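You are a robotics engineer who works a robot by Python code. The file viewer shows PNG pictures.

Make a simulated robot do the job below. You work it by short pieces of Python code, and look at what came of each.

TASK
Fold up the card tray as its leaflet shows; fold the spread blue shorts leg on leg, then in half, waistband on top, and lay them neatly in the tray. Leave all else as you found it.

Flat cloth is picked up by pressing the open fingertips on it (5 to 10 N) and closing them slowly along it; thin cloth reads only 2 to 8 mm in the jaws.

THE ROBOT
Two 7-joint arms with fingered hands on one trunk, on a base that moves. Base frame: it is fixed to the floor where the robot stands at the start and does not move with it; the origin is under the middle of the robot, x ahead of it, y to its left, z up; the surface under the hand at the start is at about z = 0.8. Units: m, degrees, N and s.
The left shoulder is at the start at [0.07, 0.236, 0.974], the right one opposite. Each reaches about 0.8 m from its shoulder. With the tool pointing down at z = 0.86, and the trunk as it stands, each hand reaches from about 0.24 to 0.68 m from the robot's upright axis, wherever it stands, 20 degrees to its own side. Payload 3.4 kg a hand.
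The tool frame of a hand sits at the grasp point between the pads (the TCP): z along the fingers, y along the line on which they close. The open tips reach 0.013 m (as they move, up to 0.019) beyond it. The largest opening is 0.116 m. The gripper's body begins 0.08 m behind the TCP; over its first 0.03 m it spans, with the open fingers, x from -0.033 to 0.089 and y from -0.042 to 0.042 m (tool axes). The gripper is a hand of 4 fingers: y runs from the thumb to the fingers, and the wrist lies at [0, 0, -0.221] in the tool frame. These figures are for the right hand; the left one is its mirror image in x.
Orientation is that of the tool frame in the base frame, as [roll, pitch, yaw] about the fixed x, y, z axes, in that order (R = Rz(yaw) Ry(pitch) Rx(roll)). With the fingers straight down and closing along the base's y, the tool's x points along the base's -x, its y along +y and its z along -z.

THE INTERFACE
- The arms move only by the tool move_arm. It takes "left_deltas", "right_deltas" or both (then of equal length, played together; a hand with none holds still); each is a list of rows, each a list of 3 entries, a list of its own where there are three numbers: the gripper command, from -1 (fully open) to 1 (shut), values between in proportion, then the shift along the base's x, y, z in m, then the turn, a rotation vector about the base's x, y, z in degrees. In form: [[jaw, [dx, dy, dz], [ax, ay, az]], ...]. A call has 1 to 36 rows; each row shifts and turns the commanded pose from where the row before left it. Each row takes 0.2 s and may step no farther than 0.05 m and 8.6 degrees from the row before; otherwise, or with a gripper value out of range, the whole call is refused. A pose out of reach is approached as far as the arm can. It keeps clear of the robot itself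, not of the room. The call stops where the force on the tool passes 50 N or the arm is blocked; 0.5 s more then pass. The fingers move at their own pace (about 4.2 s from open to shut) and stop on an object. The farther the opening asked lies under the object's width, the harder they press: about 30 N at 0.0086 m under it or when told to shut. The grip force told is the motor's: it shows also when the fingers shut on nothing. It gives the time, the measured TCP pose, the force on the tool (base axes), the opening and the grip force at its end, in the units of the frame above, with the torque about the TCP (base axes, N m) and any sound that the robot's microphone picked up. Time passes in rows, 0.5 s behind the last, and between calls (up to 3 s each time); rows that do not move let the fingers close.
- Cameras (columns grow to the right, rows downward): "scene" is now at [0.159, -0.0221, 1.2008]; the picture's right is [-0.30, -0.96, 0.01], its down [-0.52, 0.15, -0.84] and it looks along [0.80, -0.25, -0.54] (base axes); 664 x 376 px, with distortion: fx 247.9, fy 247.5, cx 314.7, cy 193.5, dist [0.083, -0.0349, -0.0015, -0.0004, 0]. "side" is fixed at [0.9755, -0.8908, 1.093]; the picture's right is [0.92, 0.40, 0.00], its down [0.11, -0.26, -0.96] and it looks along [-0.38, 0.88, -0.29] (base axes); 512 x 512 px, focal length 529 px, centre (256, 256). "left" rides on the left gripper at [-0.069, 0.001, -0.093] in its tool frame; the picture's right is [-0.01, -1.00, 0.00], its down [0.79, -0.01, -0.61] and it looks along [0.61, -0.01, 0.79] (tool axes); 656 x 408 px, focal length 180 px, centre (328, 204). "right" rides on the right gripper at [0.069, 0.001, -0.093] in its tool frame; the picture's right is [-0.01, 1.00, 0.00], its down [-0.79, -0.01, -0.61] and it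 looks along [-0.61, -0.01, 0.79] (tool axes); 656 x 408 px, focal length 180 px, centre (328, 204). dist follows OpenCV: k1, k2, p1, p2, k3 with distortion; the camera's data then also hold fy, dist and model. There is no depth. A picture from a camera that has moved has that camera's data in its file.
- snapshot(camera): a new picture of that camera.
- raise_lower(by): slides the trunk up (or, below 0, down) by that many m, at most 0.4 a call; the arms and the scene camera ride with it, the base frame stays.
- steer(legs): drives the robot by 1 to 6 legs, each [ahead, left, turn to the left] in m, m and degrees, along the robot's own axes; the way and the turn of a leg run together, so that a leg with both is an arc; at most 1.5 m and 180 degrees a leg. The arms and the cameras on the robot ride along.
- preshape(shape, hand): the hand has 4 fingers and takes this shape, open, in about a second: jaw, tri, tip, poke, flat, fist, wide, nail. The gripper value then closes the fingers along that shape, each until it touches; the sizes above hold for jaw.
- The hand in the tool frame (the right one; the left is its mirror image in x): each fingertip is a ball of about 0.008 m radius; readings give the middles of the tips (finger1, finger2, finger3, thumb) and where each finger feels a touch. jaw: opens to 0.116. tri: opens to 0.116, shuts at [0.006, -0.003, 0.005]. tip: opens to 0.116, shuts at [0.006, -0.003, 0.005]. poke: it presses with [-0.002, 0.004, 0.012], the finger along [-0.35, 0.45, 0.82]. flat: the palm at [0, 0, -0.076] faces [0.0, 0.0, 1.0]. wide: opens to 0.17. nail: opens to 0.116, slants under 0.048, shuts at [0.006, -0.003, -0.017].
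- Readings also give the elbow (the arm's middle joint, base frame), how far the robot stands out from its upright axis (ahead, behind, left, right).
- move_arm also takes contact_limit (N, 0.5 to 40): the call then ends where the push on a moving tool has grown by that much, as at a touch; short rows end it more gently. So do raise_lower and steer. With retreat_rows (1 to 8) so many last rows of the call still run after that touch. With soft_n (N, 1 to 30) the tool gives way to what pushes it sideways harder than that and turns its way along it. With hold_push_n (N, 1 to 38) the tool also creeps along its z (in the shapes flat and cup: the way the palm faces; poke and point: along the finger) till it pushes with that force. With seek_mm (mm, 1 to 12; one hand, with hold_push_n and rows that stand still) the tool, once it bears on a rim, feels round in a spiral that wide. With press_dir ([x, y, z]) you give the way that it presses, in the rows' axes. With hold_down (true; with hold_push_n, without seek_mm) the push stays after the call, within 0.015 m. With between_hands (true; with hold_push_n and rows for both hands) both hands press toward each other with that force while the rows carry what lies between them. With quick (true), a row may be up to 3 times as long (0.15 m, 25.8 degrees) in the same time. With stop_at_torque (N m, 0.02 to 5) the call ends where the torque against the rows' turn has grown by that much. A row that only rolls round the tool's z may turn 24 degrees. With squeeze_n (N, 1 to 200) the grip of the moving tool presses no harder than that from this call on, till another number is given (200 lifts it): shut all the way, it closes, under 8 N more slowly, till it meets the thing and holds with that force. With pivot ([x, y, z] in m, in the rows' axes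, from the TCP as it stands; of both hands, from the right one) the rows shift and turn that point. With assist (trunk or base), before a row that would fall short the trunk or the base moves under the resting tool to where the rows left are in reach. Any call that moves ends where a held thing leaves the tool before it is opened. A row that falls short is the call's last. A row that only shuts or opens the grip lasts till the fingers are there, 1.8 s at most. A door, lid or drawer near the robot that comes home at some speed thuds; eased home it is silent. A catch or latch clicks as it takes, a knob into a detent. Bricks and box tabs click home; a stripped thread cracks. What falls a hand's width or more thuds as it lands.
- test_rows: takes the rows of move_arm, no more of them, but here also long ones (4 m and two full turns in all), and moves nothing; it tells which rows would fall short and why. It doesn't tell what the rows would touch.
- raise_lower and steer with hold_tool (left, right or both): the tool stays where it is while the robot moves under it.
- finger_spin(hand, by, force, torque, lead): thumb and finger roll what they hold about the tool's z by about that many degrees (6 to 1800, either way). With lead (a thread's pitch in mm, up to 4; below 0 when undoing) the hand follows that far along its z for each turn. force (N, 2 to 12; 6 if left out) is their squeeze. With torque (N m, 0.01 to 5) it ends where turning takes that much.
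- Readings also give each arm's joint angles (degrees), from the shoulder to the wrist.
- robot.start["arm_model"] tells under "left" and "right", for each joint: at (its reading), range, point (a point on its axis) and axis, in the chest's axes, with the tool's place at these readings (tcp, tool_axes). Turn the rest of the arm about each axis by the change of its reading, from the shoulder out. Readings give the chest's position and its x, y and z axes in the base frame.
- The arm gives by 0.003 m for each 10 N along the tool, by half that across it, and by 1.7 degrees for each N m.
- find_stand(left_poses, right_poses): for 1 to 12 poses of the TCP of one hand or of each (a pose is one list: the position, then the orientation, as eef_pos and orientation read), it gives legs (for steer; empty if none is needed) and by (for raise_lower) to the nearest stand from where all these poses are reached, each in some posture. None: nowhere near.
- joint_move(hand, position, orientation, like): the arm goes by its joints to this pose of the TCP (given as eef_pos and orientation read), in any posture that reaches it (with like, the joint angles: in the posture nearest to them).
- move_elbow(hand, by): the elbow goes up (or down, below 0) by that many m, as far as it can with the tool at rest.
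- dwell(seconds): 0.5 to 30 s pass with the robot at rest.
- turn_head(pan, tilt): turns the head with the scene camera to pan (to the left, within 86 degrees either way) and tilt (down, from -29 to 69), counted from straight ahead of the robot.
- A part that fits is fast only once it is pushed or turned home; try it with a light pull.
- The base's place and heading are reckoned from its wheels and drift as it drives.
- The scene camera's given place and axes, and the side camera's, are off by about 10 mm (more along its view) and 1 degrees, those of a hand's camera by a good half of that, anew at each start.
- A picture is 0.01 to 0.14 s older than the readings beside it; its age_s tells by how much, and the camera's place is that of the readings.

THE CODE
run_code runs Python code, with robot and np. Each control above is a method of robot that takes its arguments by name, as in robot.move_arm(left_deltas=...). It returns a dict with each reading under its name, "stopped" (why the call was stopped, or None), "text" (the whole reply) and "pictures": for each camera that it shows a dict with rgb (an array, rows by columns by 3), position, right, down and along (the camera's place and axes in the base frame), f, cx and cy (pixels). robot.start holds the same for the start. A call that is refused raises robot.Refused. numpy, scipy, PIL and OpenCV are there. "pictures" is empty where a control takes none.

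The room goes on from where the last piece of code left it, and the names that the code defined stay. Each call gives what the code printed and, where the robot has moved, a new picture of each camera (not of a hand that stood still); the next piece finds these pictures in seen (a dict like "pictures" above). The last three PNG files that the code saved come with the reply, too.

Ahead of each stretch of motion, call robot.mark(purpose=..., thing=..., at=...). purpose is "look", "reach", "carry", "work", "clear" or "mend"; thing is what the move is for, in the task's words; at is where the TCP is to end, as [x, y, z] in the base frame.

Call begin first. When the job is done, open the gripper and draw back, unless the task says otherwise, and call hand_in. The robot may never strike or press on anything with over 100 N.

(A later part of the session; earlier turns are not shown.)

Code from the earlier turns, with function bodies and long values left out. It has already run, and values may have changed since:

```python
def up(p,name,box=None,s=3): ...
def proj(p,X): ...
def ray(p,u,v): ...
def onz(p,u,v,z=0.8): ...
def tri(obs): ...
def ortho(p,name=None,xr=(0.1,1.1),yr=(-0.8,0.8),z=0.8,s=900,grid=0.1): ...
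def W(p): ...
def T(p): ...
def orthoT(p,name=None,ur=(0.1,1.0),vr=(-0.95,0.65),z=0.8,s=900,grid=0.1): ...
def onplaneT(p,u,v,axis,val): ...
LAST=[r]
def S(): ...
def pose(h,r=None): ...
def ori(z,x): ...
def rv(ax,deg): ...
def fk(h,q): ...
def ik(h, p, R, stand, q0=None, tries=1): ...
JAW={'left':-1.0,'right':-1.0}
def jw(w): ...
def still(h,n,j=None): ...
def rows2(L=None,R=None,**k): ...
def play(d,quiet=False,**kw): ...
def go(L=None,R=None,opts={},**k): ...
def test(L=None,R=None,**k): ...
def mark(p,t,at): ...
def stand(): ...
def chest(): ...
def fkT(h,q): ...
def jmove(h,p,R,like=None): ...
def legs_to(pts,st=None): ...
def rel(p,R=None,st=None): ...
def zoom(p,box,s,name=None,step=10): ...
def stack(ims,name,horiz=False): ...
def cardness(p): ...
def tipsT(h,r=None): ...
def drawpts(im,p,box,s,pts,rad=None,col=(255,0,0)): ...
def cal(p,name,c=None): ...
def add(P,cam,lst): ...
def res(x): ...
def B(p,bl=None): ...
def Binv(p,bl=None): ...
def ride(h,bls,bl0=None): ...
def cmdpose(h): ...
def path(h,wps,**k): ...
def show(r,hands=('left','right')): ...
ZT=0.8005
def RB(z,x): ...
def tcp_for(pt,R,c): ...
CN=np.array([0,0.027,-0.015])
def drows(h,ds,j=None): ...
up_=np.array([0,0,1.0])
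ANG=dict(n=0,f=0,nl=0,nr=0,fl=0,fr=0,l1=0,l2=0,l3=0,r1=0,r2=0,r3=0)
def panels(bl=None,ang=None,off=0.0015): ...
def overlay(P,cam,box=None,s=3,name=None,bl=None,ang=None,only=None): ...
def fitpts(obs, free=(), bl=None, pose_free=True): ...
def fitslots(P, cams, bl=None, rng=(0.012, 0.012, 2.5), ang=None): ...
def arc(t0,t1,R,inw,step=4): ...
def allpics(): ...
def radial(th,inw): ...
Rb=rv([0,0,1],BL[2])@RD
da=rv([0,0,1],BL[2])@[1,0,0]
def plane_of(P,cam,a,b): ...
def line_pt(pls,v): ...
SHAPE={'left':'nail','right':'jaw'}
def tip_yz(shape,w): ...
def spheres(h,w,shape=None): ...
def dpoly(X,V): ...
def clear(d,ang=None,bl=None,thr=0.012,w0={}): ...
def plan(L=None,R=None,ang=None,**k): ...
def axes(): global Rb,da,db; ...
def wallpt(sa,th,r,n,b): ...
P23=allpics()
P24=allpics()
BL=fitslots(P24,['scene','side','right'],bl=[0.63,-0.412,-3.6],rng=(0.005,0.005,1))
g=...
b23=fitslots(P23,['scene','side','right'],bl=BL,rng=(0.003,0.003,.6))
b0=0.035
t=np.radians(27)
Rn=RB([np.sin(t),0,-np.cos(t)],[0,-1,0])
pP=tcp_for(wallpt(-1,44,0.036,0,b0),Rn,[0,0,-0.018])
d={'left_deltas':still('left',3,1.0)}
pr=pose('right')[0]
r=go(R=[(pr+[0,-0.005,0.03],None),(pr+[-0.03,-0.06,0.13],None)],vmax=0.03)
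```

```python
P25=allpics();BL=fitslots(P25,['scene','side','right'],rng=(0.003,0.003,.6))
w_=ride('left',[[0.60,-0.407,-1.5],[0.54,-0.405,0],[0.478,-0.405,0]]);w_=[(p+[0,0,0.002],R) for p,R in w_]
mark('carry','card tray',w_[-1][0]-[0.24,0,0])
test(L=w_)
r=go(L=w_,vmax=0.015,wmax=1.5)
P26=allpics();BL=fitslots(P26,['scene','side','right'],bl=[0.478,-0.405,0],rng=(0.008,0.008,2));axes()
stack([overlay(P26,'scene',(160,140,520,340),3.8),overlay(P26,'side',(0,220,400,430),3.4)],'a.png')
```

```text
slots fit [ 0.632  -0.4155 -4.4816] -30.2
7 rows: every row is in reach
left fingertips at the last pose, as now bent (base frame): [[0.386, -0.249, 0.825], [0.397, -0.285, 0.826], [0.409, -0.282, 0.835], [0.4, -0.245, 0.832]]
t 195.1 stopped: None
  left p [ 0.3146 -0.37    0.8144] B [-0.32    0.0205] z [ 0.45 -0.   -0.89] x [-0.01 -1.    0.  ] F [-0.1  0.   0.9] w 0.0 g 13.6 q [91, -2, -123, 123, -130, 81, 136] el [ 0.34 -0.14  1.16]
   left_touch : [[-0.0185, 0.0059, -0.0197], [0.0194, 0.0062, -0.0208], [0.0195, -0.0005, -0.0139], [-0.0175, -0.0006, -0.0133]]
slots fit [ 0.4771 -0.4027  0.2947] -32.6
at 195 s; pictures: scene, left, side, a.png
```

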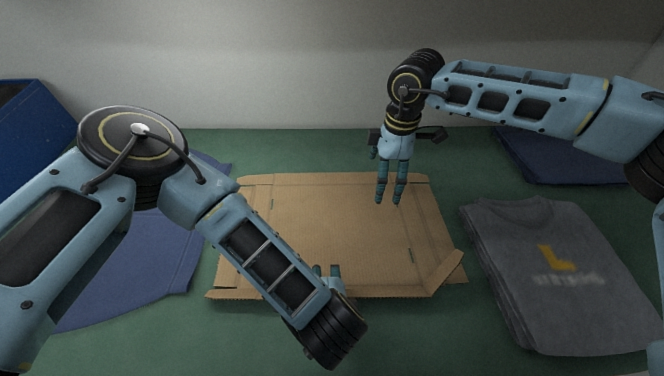

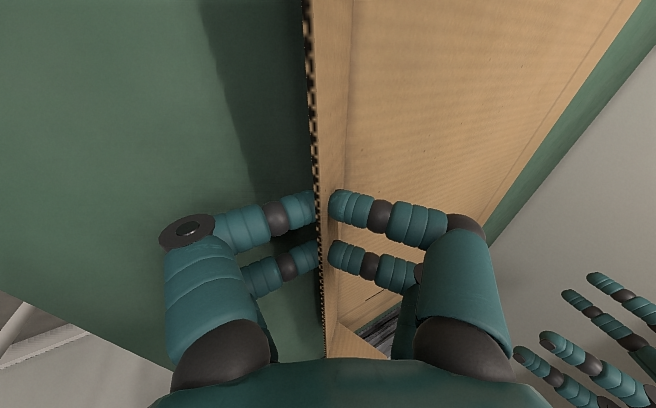

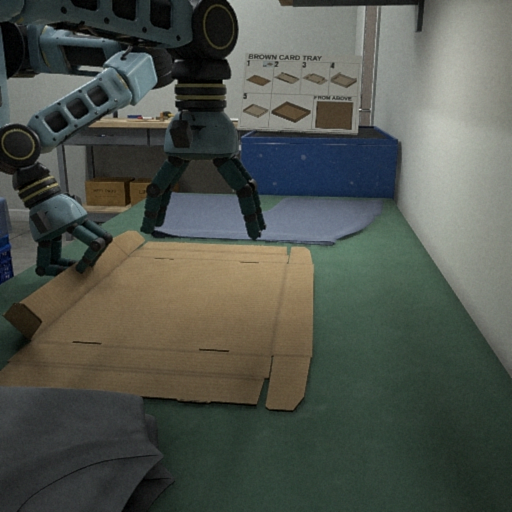

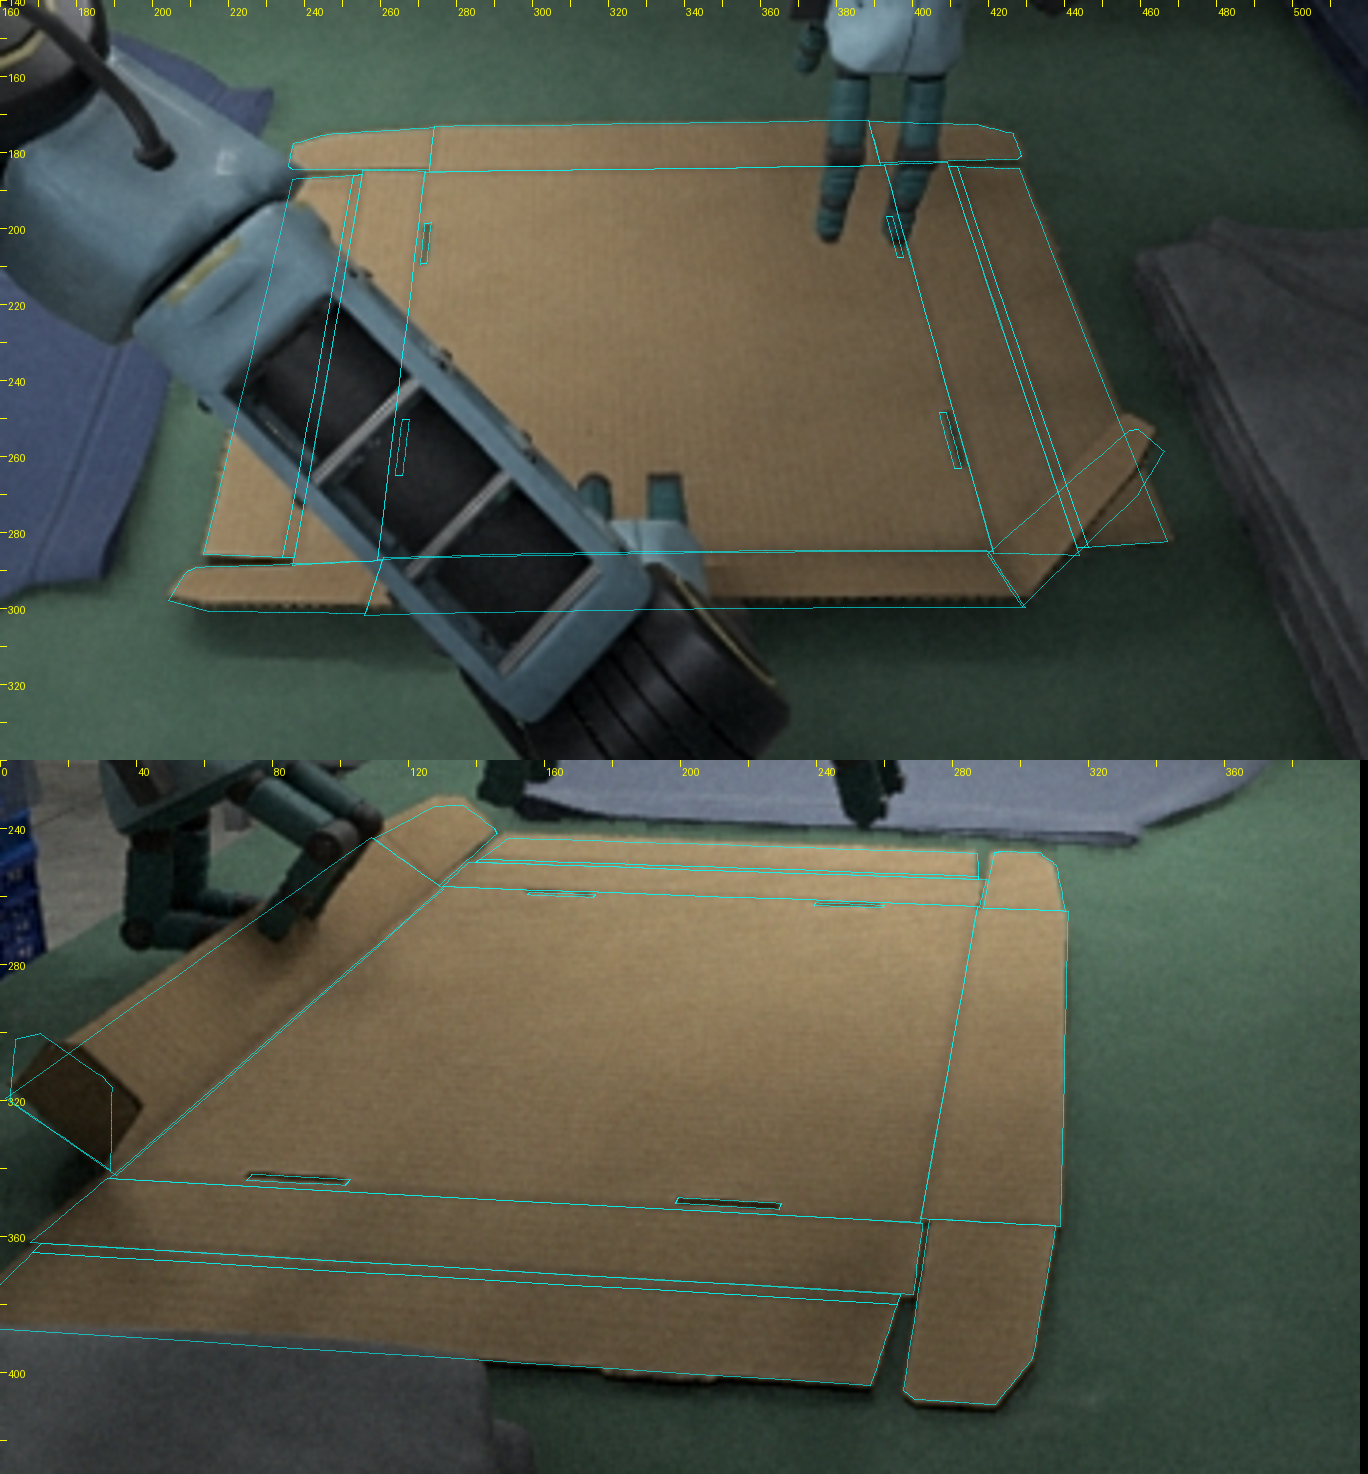

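```python
st=stand();pl0=pose('left')[0]
r=robot.steer(legs=legs_to([(st[0]-0.24,st[1],st[2])]));show(r);print(stand())
dl=pose('left')[0]-pl0
P27=allpics();BL=fitslots(P27,['scene','right'],bl=BL+[dl[0],dl[1],0],rng=(0.008,0.008,2));axes()
stack([overlay(P27,'scene',(100,100,580,376),2.9),overlay(P27,'right',s=2)],'a.png')
```

```text
t 196.7 stopped: None
  left p [ 0.068  -0.3691  0.8149] B [-0.409   0.0357] z [ 0.46 -0.   -0.89] x [-0. -1.  0.] F [-1.9  0.5  0.6] w 0.0 g 14.3 q [91, -1, -123, 120, -130, 79, 133] el [ 0.1  -0.14  1.16]
  right p [ 0.2861 -0.5068  0.9432] B [-0.1915 -0.1031] z [ 0.01 -0.   -1.  ] x [-0.05 -1.   -0.  ] F [-0.1  0.   0.5] w 0.1153 g 0.1 q [96, 35, -100, 84, -85, 83, 52] el [ 0.07 -0.72  1.19]
   left_touch : [[-0.0193, 0.0056, -0.0204], [0.0185, 0.0049, -0.0197], [0.0206, -0.0003, -0.0138], [-0.0168, 0.001, -0.0121]]
(np.float64(-0.24245422781698175), np.float64(-0.35147084859725014), np.float64(0.3999999999999986), 1.1772)
slots fit [ 0.2356 -0.4026  0.5198] -24.8
at 197 s; pictures: scene, right, left, side, a.png
```

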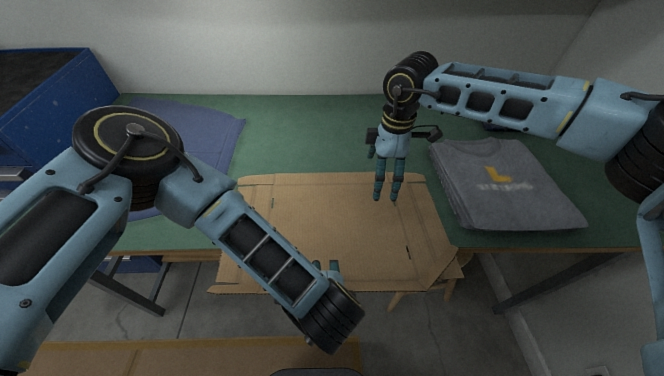

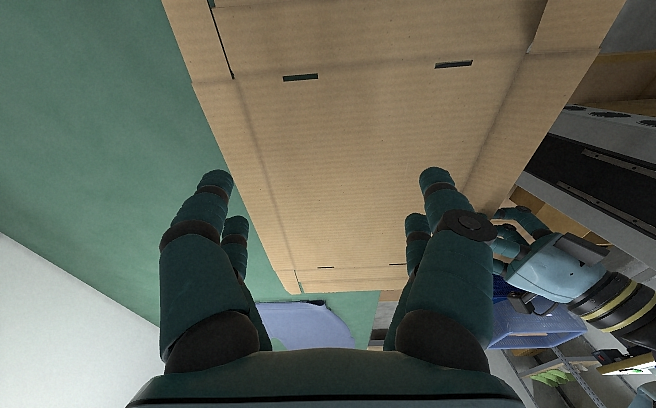

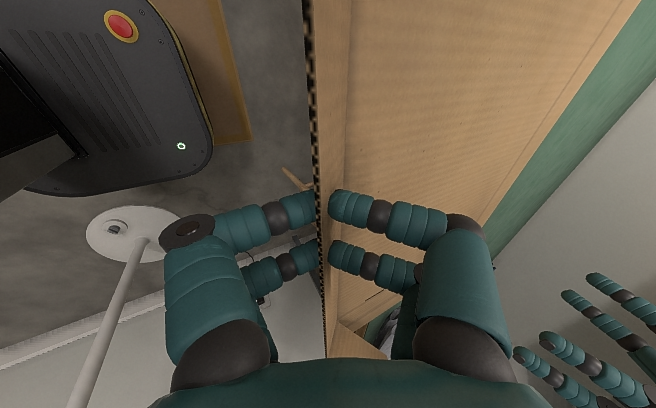

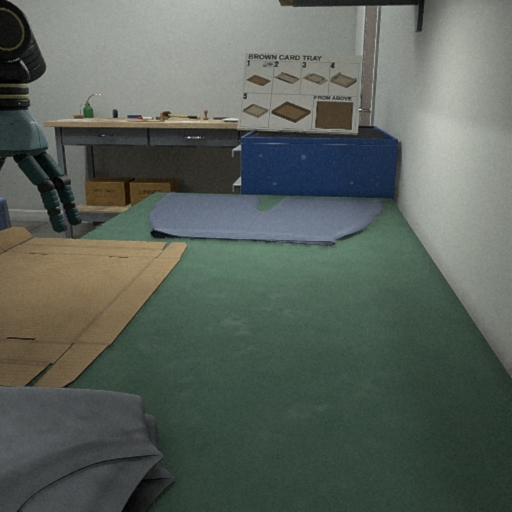

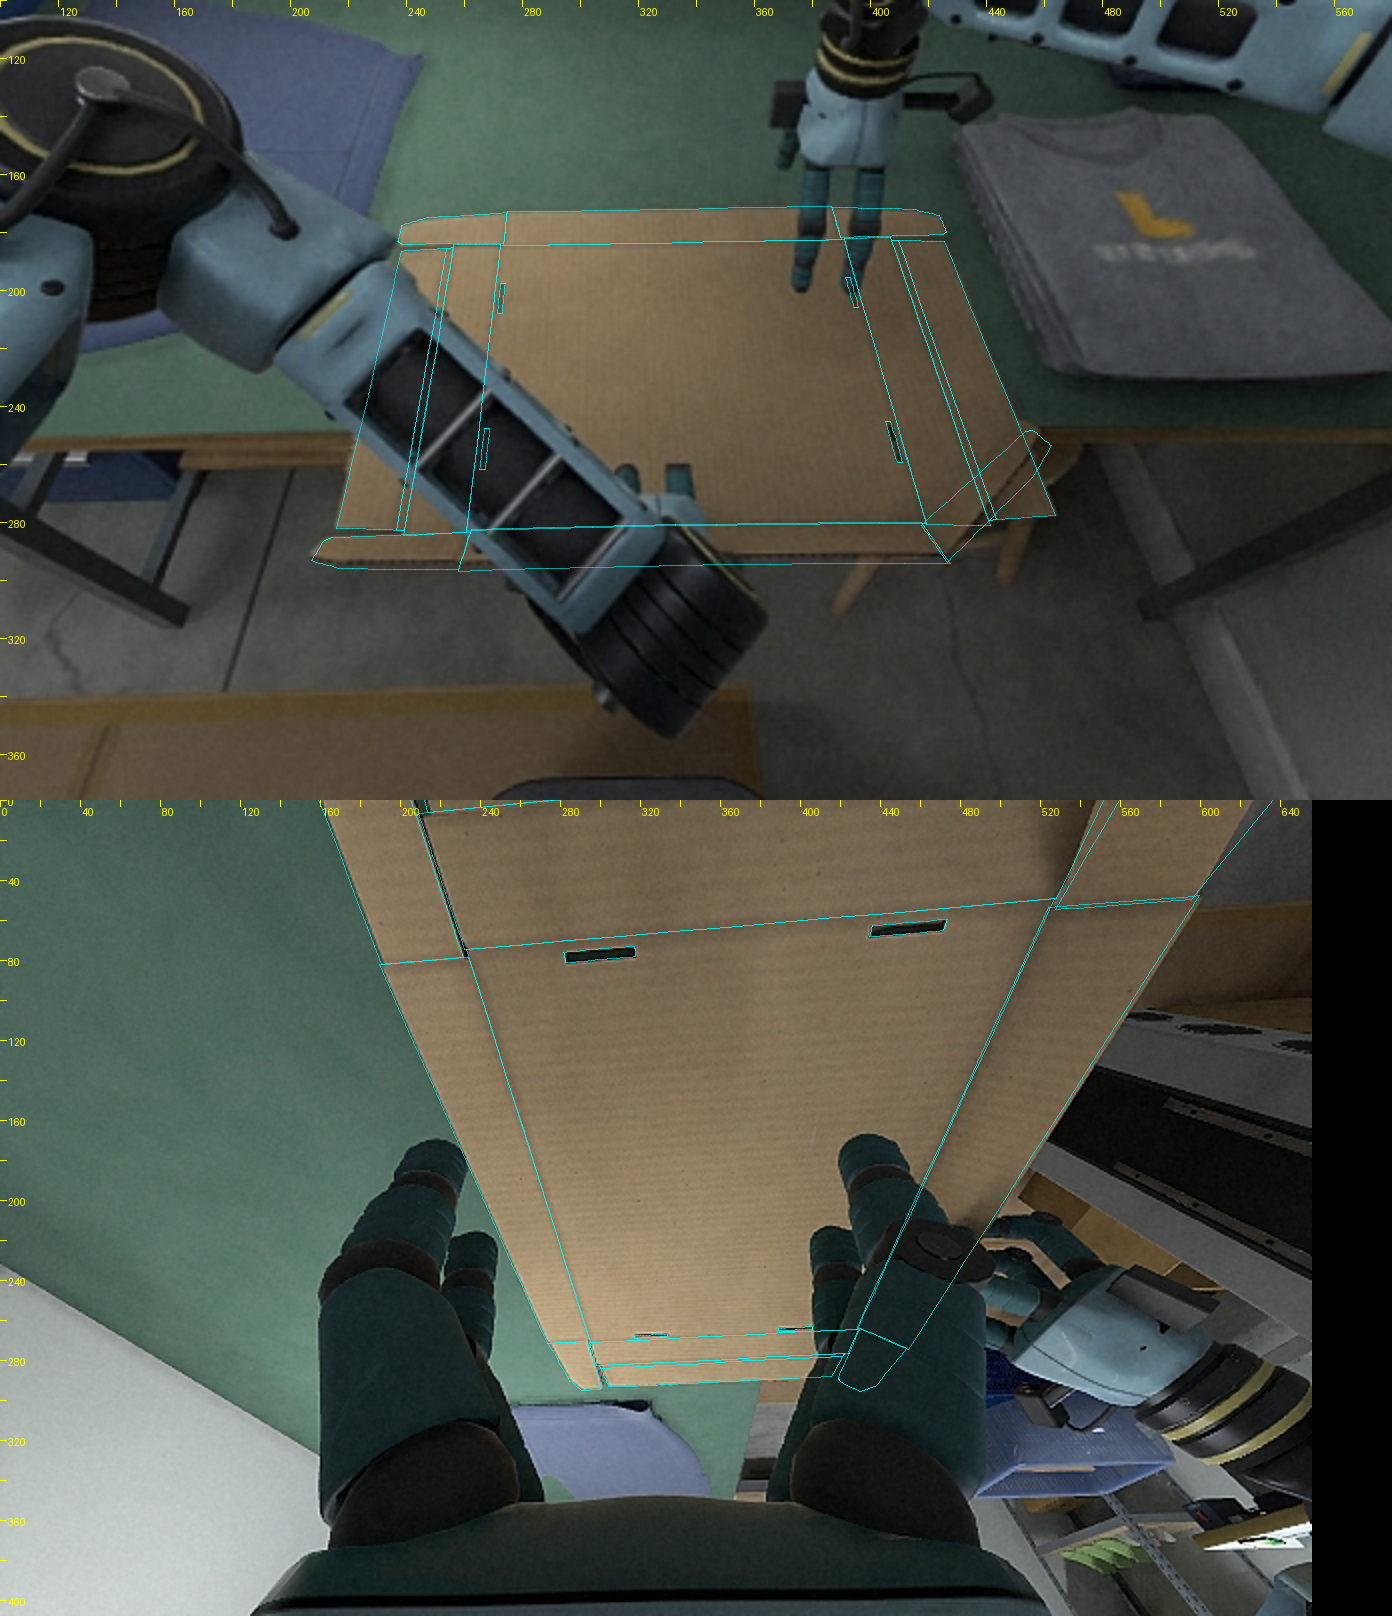

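```python
pl,Rl=pose('left');ANG['n']=37
mark('clear','card tray',pl-0.06*Rl[:,2])
r=play({'left_deltas':still('left',2,jw(0.04))})
st=stand();st2=(BL[0]-0.335,-0.39,st[2],st[3]);off=np.array([st[0]-st2[0],st[1]-st2[1],0])
t=np.radians(26);Rf=RB([-np.sin(t),0,-np.cos(t)],[0,-1,0]);CF=np.array([0,-0.027,-0.015]);bR=-0.10
print(ik('right',tcp_for(B([0.212,bR,0.81]),Rf,CF),Rf,st2),ik('left',B([-0.12,0,0.82]),Rb,st2))
d=plan(L=[(pl-0.04*Rl[:,2],None),(B([-0.115,0.02,0.92])+off,Rb)],R=[(tcp_for(B([0.205,bR,0.885]),Rf,CF)+off,Rf)],vmax=0.025)
r=play(d)
r=robot.preshape(shape='jaw',hand='left');SHAPE['left']='jaw';JAW['left']=-1
r=robot.preshape(shape='nail',hand='right');SHAPE['right']='nail';JAW['right']=-1;LAST[0]=r
mark('reach','card tray',tcp_for(B([0.205,bR,0.885]),Rf,CF))
r=robot.steer(legs=legs_to([st2[:3]]));show(r);print(stand())
P28=allpics();BL=fitslots(P28,['scene','right','left'],rng=(0.008,0.008,1.5));axes()
stack([overlay(P28,'left',s=2),overlay(P28,'right',s=2)],'a.png')
```

```text
t 198.8 stopped: None
  left p [ 0.071  -0.3692  0.8138] B [-0.1643  0.035 ] z [ 0.45 -0.   -0.89] x [-0. -1.  0.] F [-0.9 -0.1  0.5] w 0.0391 g 0.0 q [91, -1, -123, 120, -130, 79, 133] el [ 0.1  -0.14  1.16]
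   left_mean force : [-0.99, -0.38, 0.76]
   right_mean force : [0.5, -0.12, 0.01]
(np.float64(0.0), array([ 74.,  -0., -99.,  22., -78.,  97.,  22.]), array([ 0.238, -0.592,  1.097]), array([ 0.515, -0.5  ,  1.007])) (np.float64(0.0), array([  85.,    6., -114.,  125., -109.,   72.,  123.]), array([ 0.245, -0.147,  1.143]), array([ 0.116, -0.404,  1.041]))
8 rows: ['every row is in reach']
  near ('left', 'n') min 6.6 mm at row 1 of 8, end 106.2
t 201.2 stopped: None
  left p [-0.0218 -0.3445  0.9204] B [-0.2568  0.0605] z [ 0.  0. -1.] x [ 0.01 -1.   -0.  ] F [ 0.7 -0.2 -0.2] w 0.0391 g 0.0 q [94, 14, -100, 134, -94, 81, 120] el [ 0.1  -0.07  1.19]
  right p [ 0.2671 -0.462   0.883 ] B [ 0.031  -0.0596] z [-0.44  0.   -0.9 ] x [ 0.01 -1.   -0.01] F [ 1.4 -0.6  0.4] w 0.1153 g 0.0 q [84, 11, -100, 45, -72, 99, 33] el [ 0.1  -0.61  1.14]
t 205.2 stopped: None
  left p [ 0.1177 -0.3838  0.9206] B [-0.1176  0.0199] z [ 0.  0. -1.] x [ 0.01 -1.   -0.  ] F [ 0.5  0.  -0.1] w 0.1159 g 0.1 q [94, 14, -100, 134, -94, 81, 120] el [ 0.24 -0.11  1.19]
  right p [ 0.4076 -0.501   0.8838] B [ 0.1712 -0.0999] z [-0.44 -0.   -0.9 ] x [ 0.01 -1.   -0.  ] F [ 1.3 -0.7  0.1] w 0.1153 g 0.1 q [84, 10, -100, 44, -72, 100, 33] el [ 0.24 -0.64  1.14]
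(np.float64(-0.10509050291515308), np.float64(-0.3861473115237762), np.float64(0.3000000000000007), 1.1796)
slots fit [ 0.2319 -0.4039  0.6518] -28.8
at 205 s; pictures: scene, right, left, side, a.png
```

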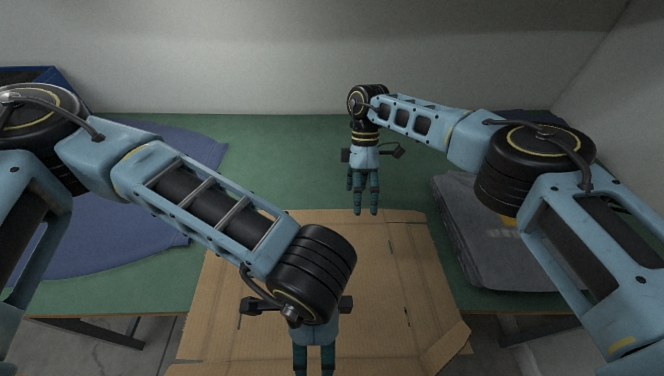

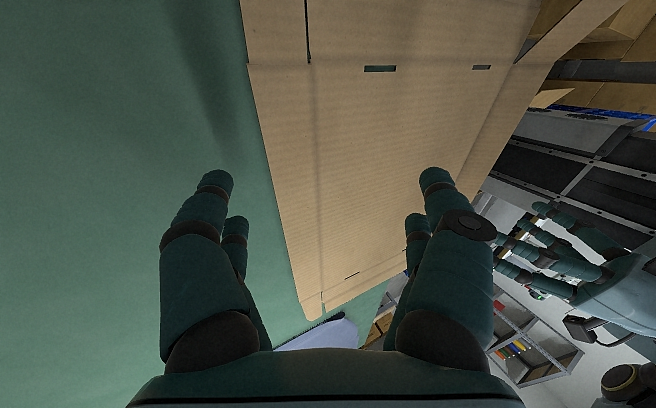

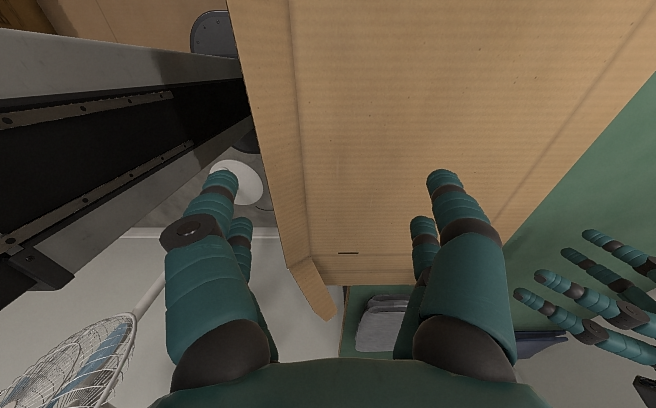

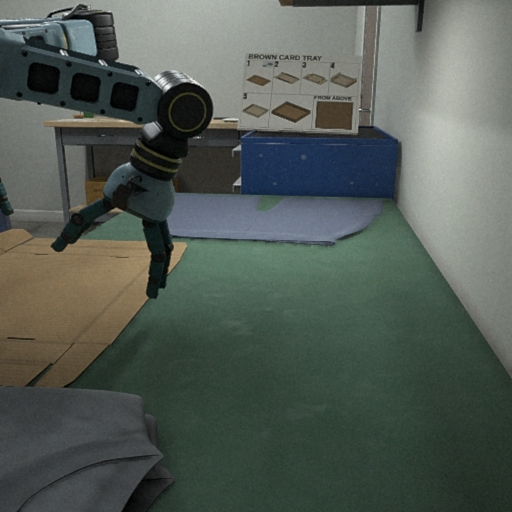

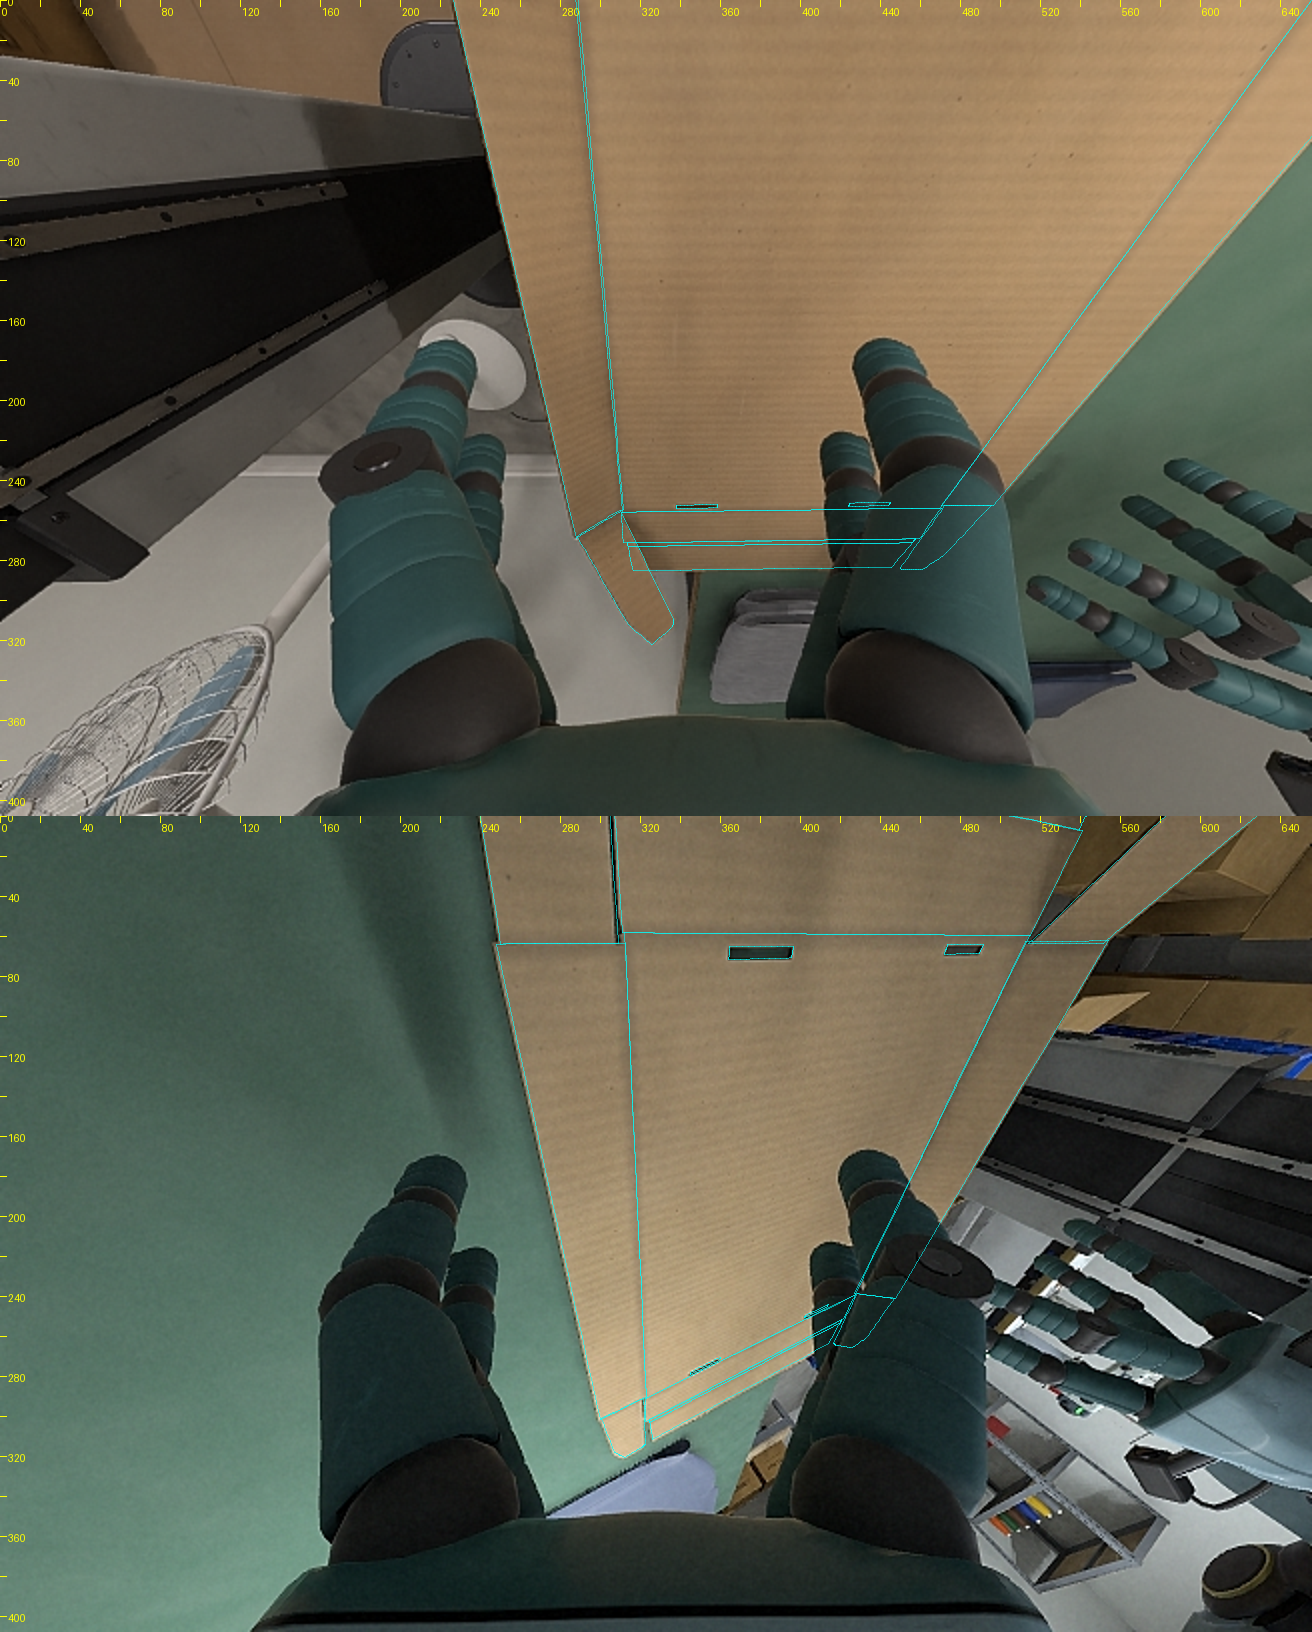

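```python
pc=cal(P28['left'],'left');e=[Binv(onplaneT(pc,u,v,2,ZT)) for u,v in[(348,287),(343,330)]];print(e)
t=np.radians(26);Rf=RB([-np.sin(t),0,-np.cos(t)],[0,-1,0])
mark('work','card tray',B([-0.124,0.0,0.813]))
d=plan(L=[(B([-0.122,0.0,0.86]),Rb,jw(0.014)),(B([-0.124,0.0,0.823]),Rb)],R=[(tcp_for(B([0.213,bR,0.85]),Rf,CF),Rf,jw(0.046)),(tcp_for(B([0.213,bR,0.8115]),Rf,CF),Rf)],n=16)
r=play(d)
r=go(L=[(B([-0.124,0.0,0.8138]),Rb)],vmax=0.003)
P29=allpics()
stack([overlay(P29,'right',(200,0,500,360),2.4),overlay(P29,'side',(0,220,230,400),3.4)],'a.png',True)
```

```text
[array([-0.0712, -0.2919,  0.8005]), array([-0.0707, -0.5379,  0.8005])]
16 rows: ['every row is in reach']
  near ('left', 'base') min 7.5 mm at row 16 of 16, end 7.5
  near ('left', 'n') min 7.1 mm at row 16 of 16, end 7.1
  near ('left', 'table') min 10.5 mm at row 16 of 16, end 10.5
  near ('right', 'table') min 2.8 mm at row 16 of 16, end 2.8
t 208.9 stopped: None
  left p [ 0.1088 -0.4052  0.823 ] B [-0.1232  0.0001] z [ 0.  0. -1.] x [ 0.01 -1.   -0.  ] F [0.1 0.1 0.4] w 0.015 g 0.1 q [84, 6, -114, 125, -109, 74, 123] el [ 0.24 -0.15  1.14]
  right p [ 0.4147 -0.5019  0.8109] B [ 0.1816 -0.1001] z [-0.44 -0.   -0.9 ] x [ 0.01 -1.   -0.  ] F [ 1.3 -0.1  0.3] w 0.0462 g 0.0 q [75, -6, -111, 13, -67, 96, 17] el [ 0.22 -0.57  1.1 ]
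t 210.6 stopped: None
  left p [ 0.1072 -0.4056  0.8146] B [-0.1247 -0.0003] z [-0.01  0.   -1.  ] x [ 0.02 -1.   -0.  ] F [ 0.6 -0.1  1.8] w 0.015 g 0.0 q [83, 6, -115, 124, -110, 73, 123] el [ 0.24 -0.15  1.13]
   left_touch : [None, None, [0.0205, -0.0155, 0.0134], None]
at 211 s; pictures: scene, right, left, side, a.png
```

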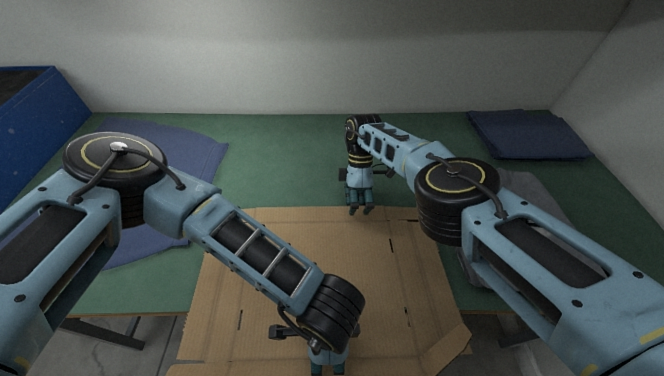

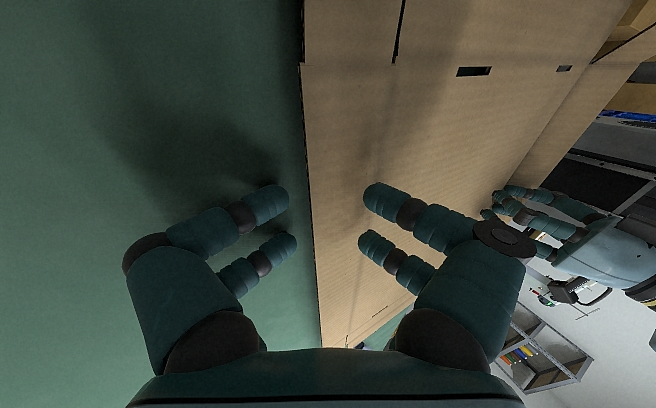

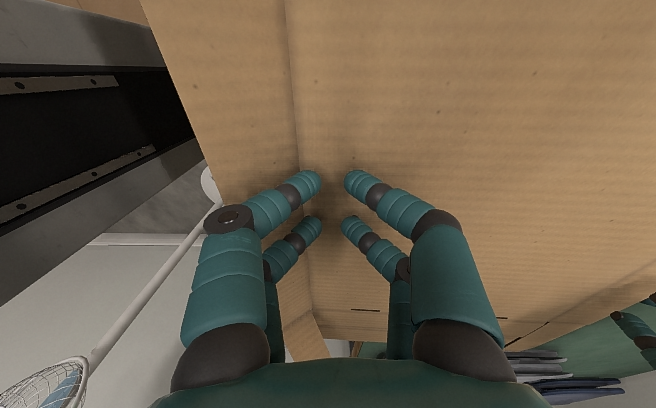

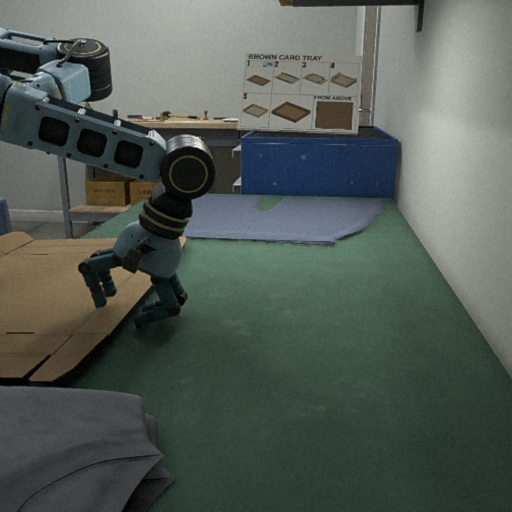

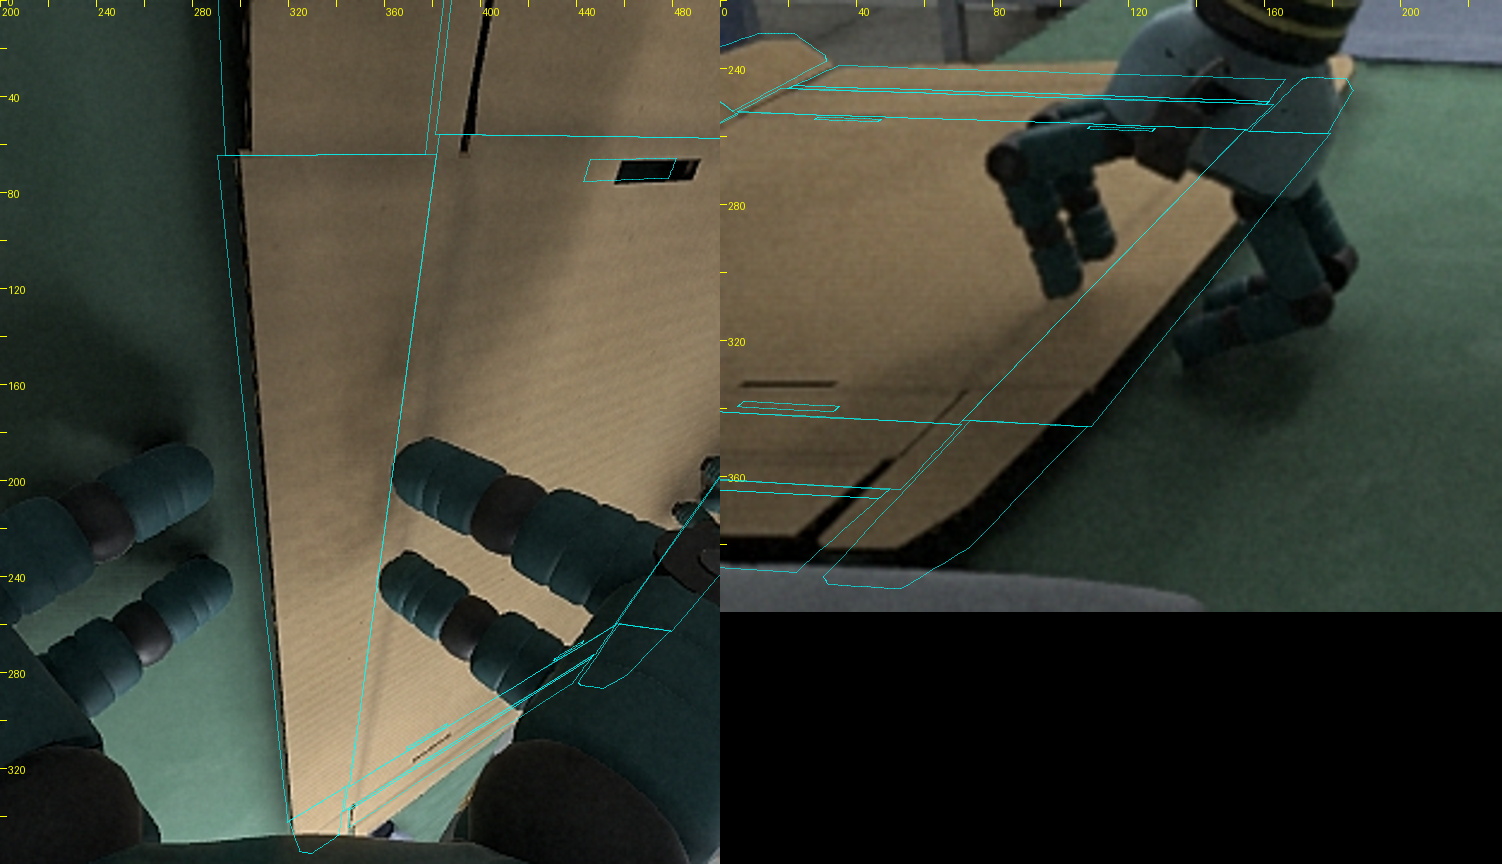

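```python
r=play({'left_deltas':drows('left',[-up_*0.0016])})
p=robot.snapshot(camera='side')['pictures']['side']
mark('reach','card tray',tcp_for(B([0.183,bR,0.8095]),Rf,CF))
r=go(R=[(tcp_for(B([0.205,bR,0.8095]),Rf,CF),Rf),(tcp_for(B([0.183,bR,0.8095]),Rf,CF),Rf)],vmax=0.007)
P30=allpics()
stack([overlay(P30,'right',(200,0,500,360),2.4),overlay(P30,'side',(0,220,230,400),3.4)],'a.png',True)
```

```text
t 211.8 stopped: None
  left p [ 0.1071 -0.4056  0.8127] B [-0.1249 -0.0003] z [-0.01  0.   -1.  ] x [ 0.02 -1.   -0.  ] F [ 0.9 -0.3  2. ] w 0.015 g 0.0 q [83, 6, -115, 124, -110, 73, 123] el [ 0.24 -0.15  1.13]
   left_touch : [None, None, [0.0201, -0.0161, 0.015], None]
t 213.5 stopped: None
  right p [ 0.3869 -0.5018  0.8082] B [ 0.1538 -0.0997] z [-0.43 -0.01 -0.9 ] x [ 0.01 -1.    0.01] F [ 3.8 -0.3  3.5] w 0.0466 g 0.1 q [80, 10, -111, 46, -66, 89, 32] el [ 0.24 -0.64  1.12]
   left_touch : [None, None, [0.0205, -0.0165, 0.015], None]
   right_touch : [None, None, [-0.0211, -0.0282, -0.0049], [0.0159, -0.0284, -0.0046]]
at 214 s; pictures: scene, right, side, a.png
```

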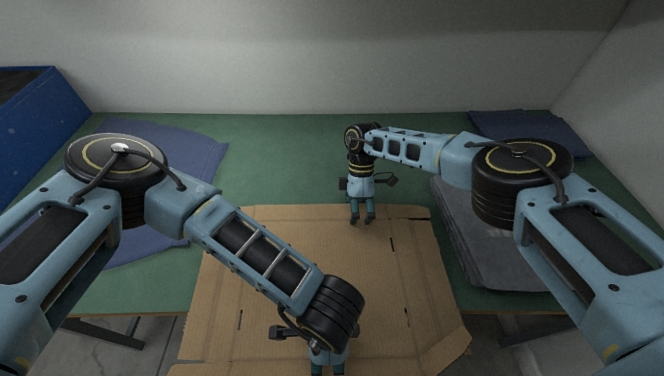

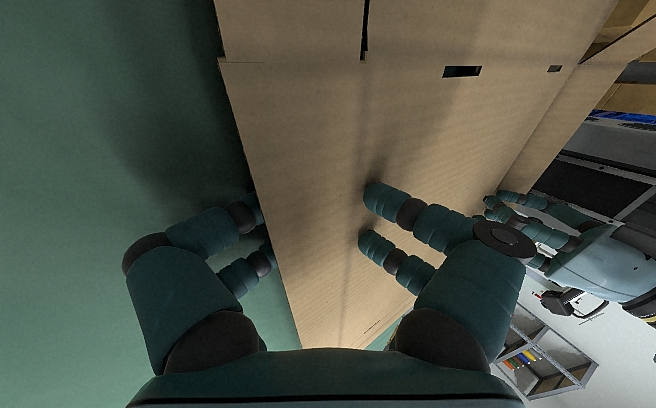

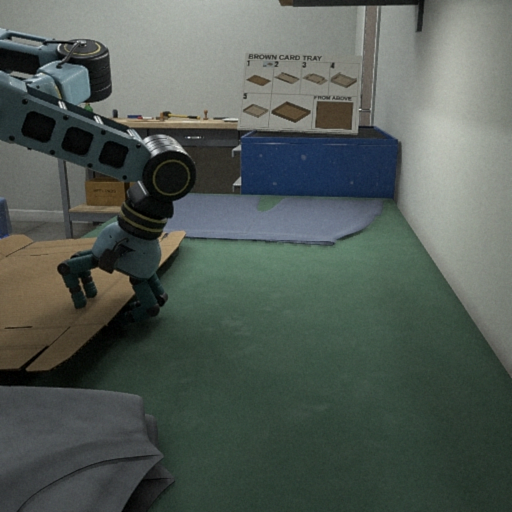

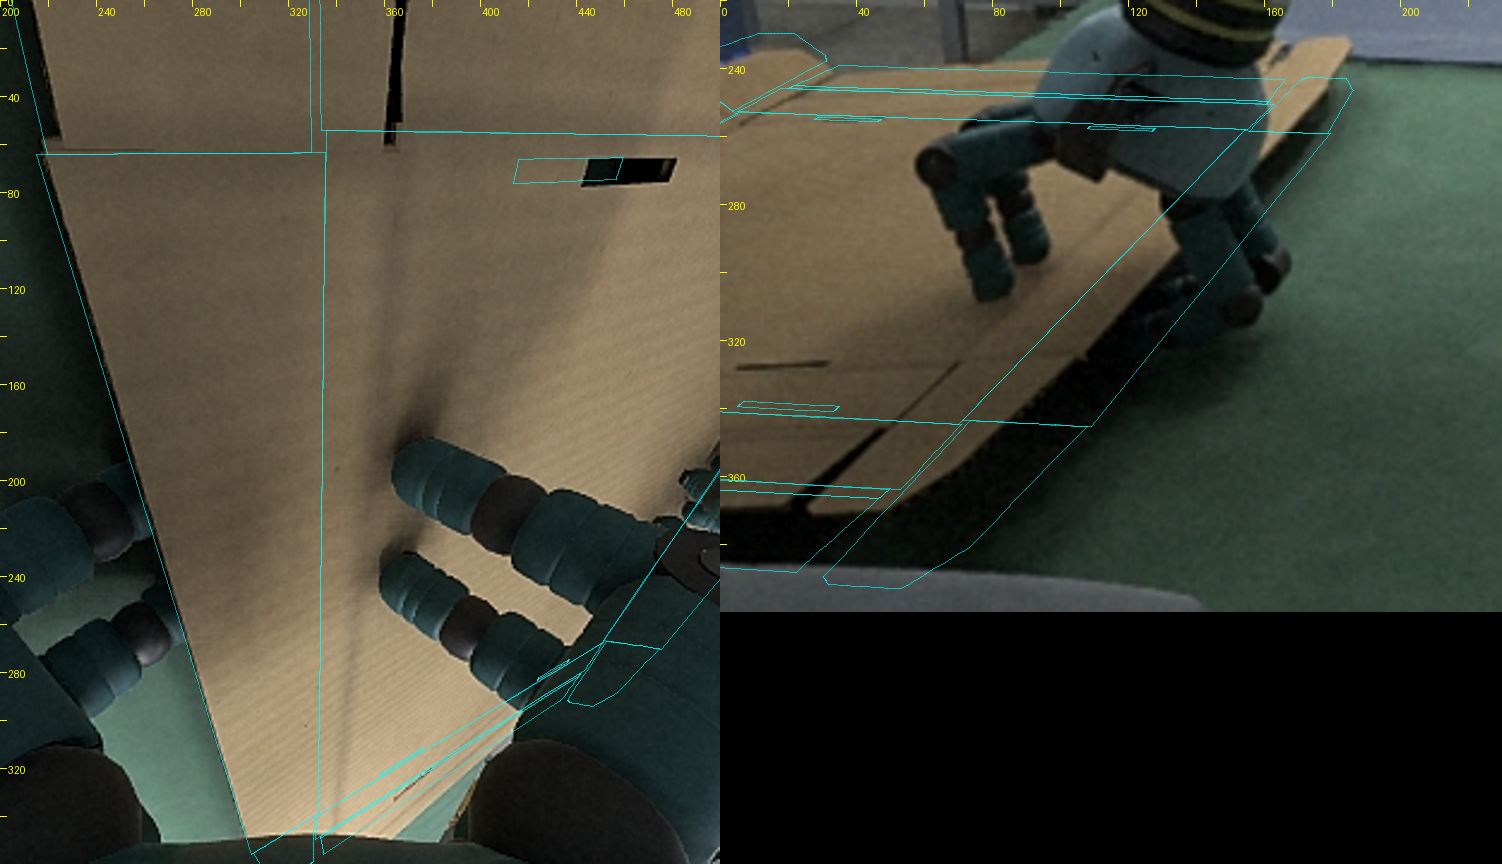

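```python
pH=B([0.027,-0.005,0.845])
mark('work','card tray',pH-[0,0,0.03])
d=plan(L=[(B([-0.122,0.0,0.822]),Rb),(B([-0.10,0.0,0.86]),Rb,-1),(B([-0.03,0,0.87]),Rb),(pH,Rb)],n=18)
r=play(d)
r=go(L=[(pH-[0,0,0.037],Rb)],vmax=0.004,opts=dict(contact_limit=30));show(r)
P31=allpics()
stack([overlay(P31,'right',(200,0,500,360),2.4,ang=dict(f=20)),overlay(P31,'side',(0,220,230,400),3.4,ang=dict(f=20))],'a.png',True)
```

```text
18 rows: ['every row is in reach']
  near ('left', 'base') min -1.7 mm at row 1 of 18, end 29.5
  near ('left', 'n') min 1.6 mm at row 1 of 18, end 104.6
  near ('left', 'table') min 1.3 mm at row 1 of 18, end 32.5
t 217.6 stopped: None
  left p [ 0.2595 -0.4088  0.8456] B [ 0.0275 -0.0053] z [ 0.   -0.01 -1.  ] x [ 0.02 -1.    0.01] F [0.5 0.  0.2] w 0.1156 g 0.0 q [87, 13, -107, 103, -97, 73, 93] el [ 0.24 -0.12  1.15]
   right_touch : [None, None, [-0.0203, -0.0281, -0.0059], [0.0155, -0.0273, -0.0076]]
t 220.4 stopped: None
  left p [ 0.2587 -0.4091  0.8155] B [ 0.0267 -0.0055] z [ 0.02  0.   -1.  ] x [ 0.01 -1.    0.  ] F [-2.2  0.4 21. ] w 0.1156 g 0.1 q [85, 11, -110, 101, -101, 70, 93] el [ 0.24 -0.12  1.14]
   left_touch : [[-0.0187, 0.0671, 0.0098], [0.0192, 0.0669, 0.0103], [0.019, -0.0668, 0.01], [-0.0193, -0.0663, 0.0105]]
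   right_touch : [None, None, [-0.0192, -0.0289, -0.0125], [0.0172, -0.0303, -0.0126]]
t 220.4 stopped: None
  left p [ 0.2587 -0.4091  0.8155] B [ 0.0267 -0.0055] z [ 0.02  0.   -1.  ] x [ 0.01 -1.    0.  ] F [-2.2  0.4 21. ] w 0.1156 g 0.1 q [85, 11, -110, 101, -101, 70, 93] el [ 0.24 -0.12  1.14]
  right p [ 0.3864 -0.5018  0.8088] B [ 0.1533 -0.0997] z [-0.44 -0.01 -0.9 ] x [ 0.01 -1.    0.  ] F [ 6.4 -0.5  5.3] w 0.0473 g 0.0 q [80, 9, -111, 44, -66, 89, 32] el [ 0.24 -0.64  1.12]
   left_touch : [[-0.0187, 0.0671, 0.0098], [0.0192, 0.0669, 0.0103], [0.019, -0.0668, 0.01], [-0.0193, -0.0663, 0.0105]]
   right_touch : [None, None, [-0.0192, -0.0289, -0.0125], [0.0172, -0.0303, -0.0126]]
at 220 s; pictures: scene, left, side, a.png
```

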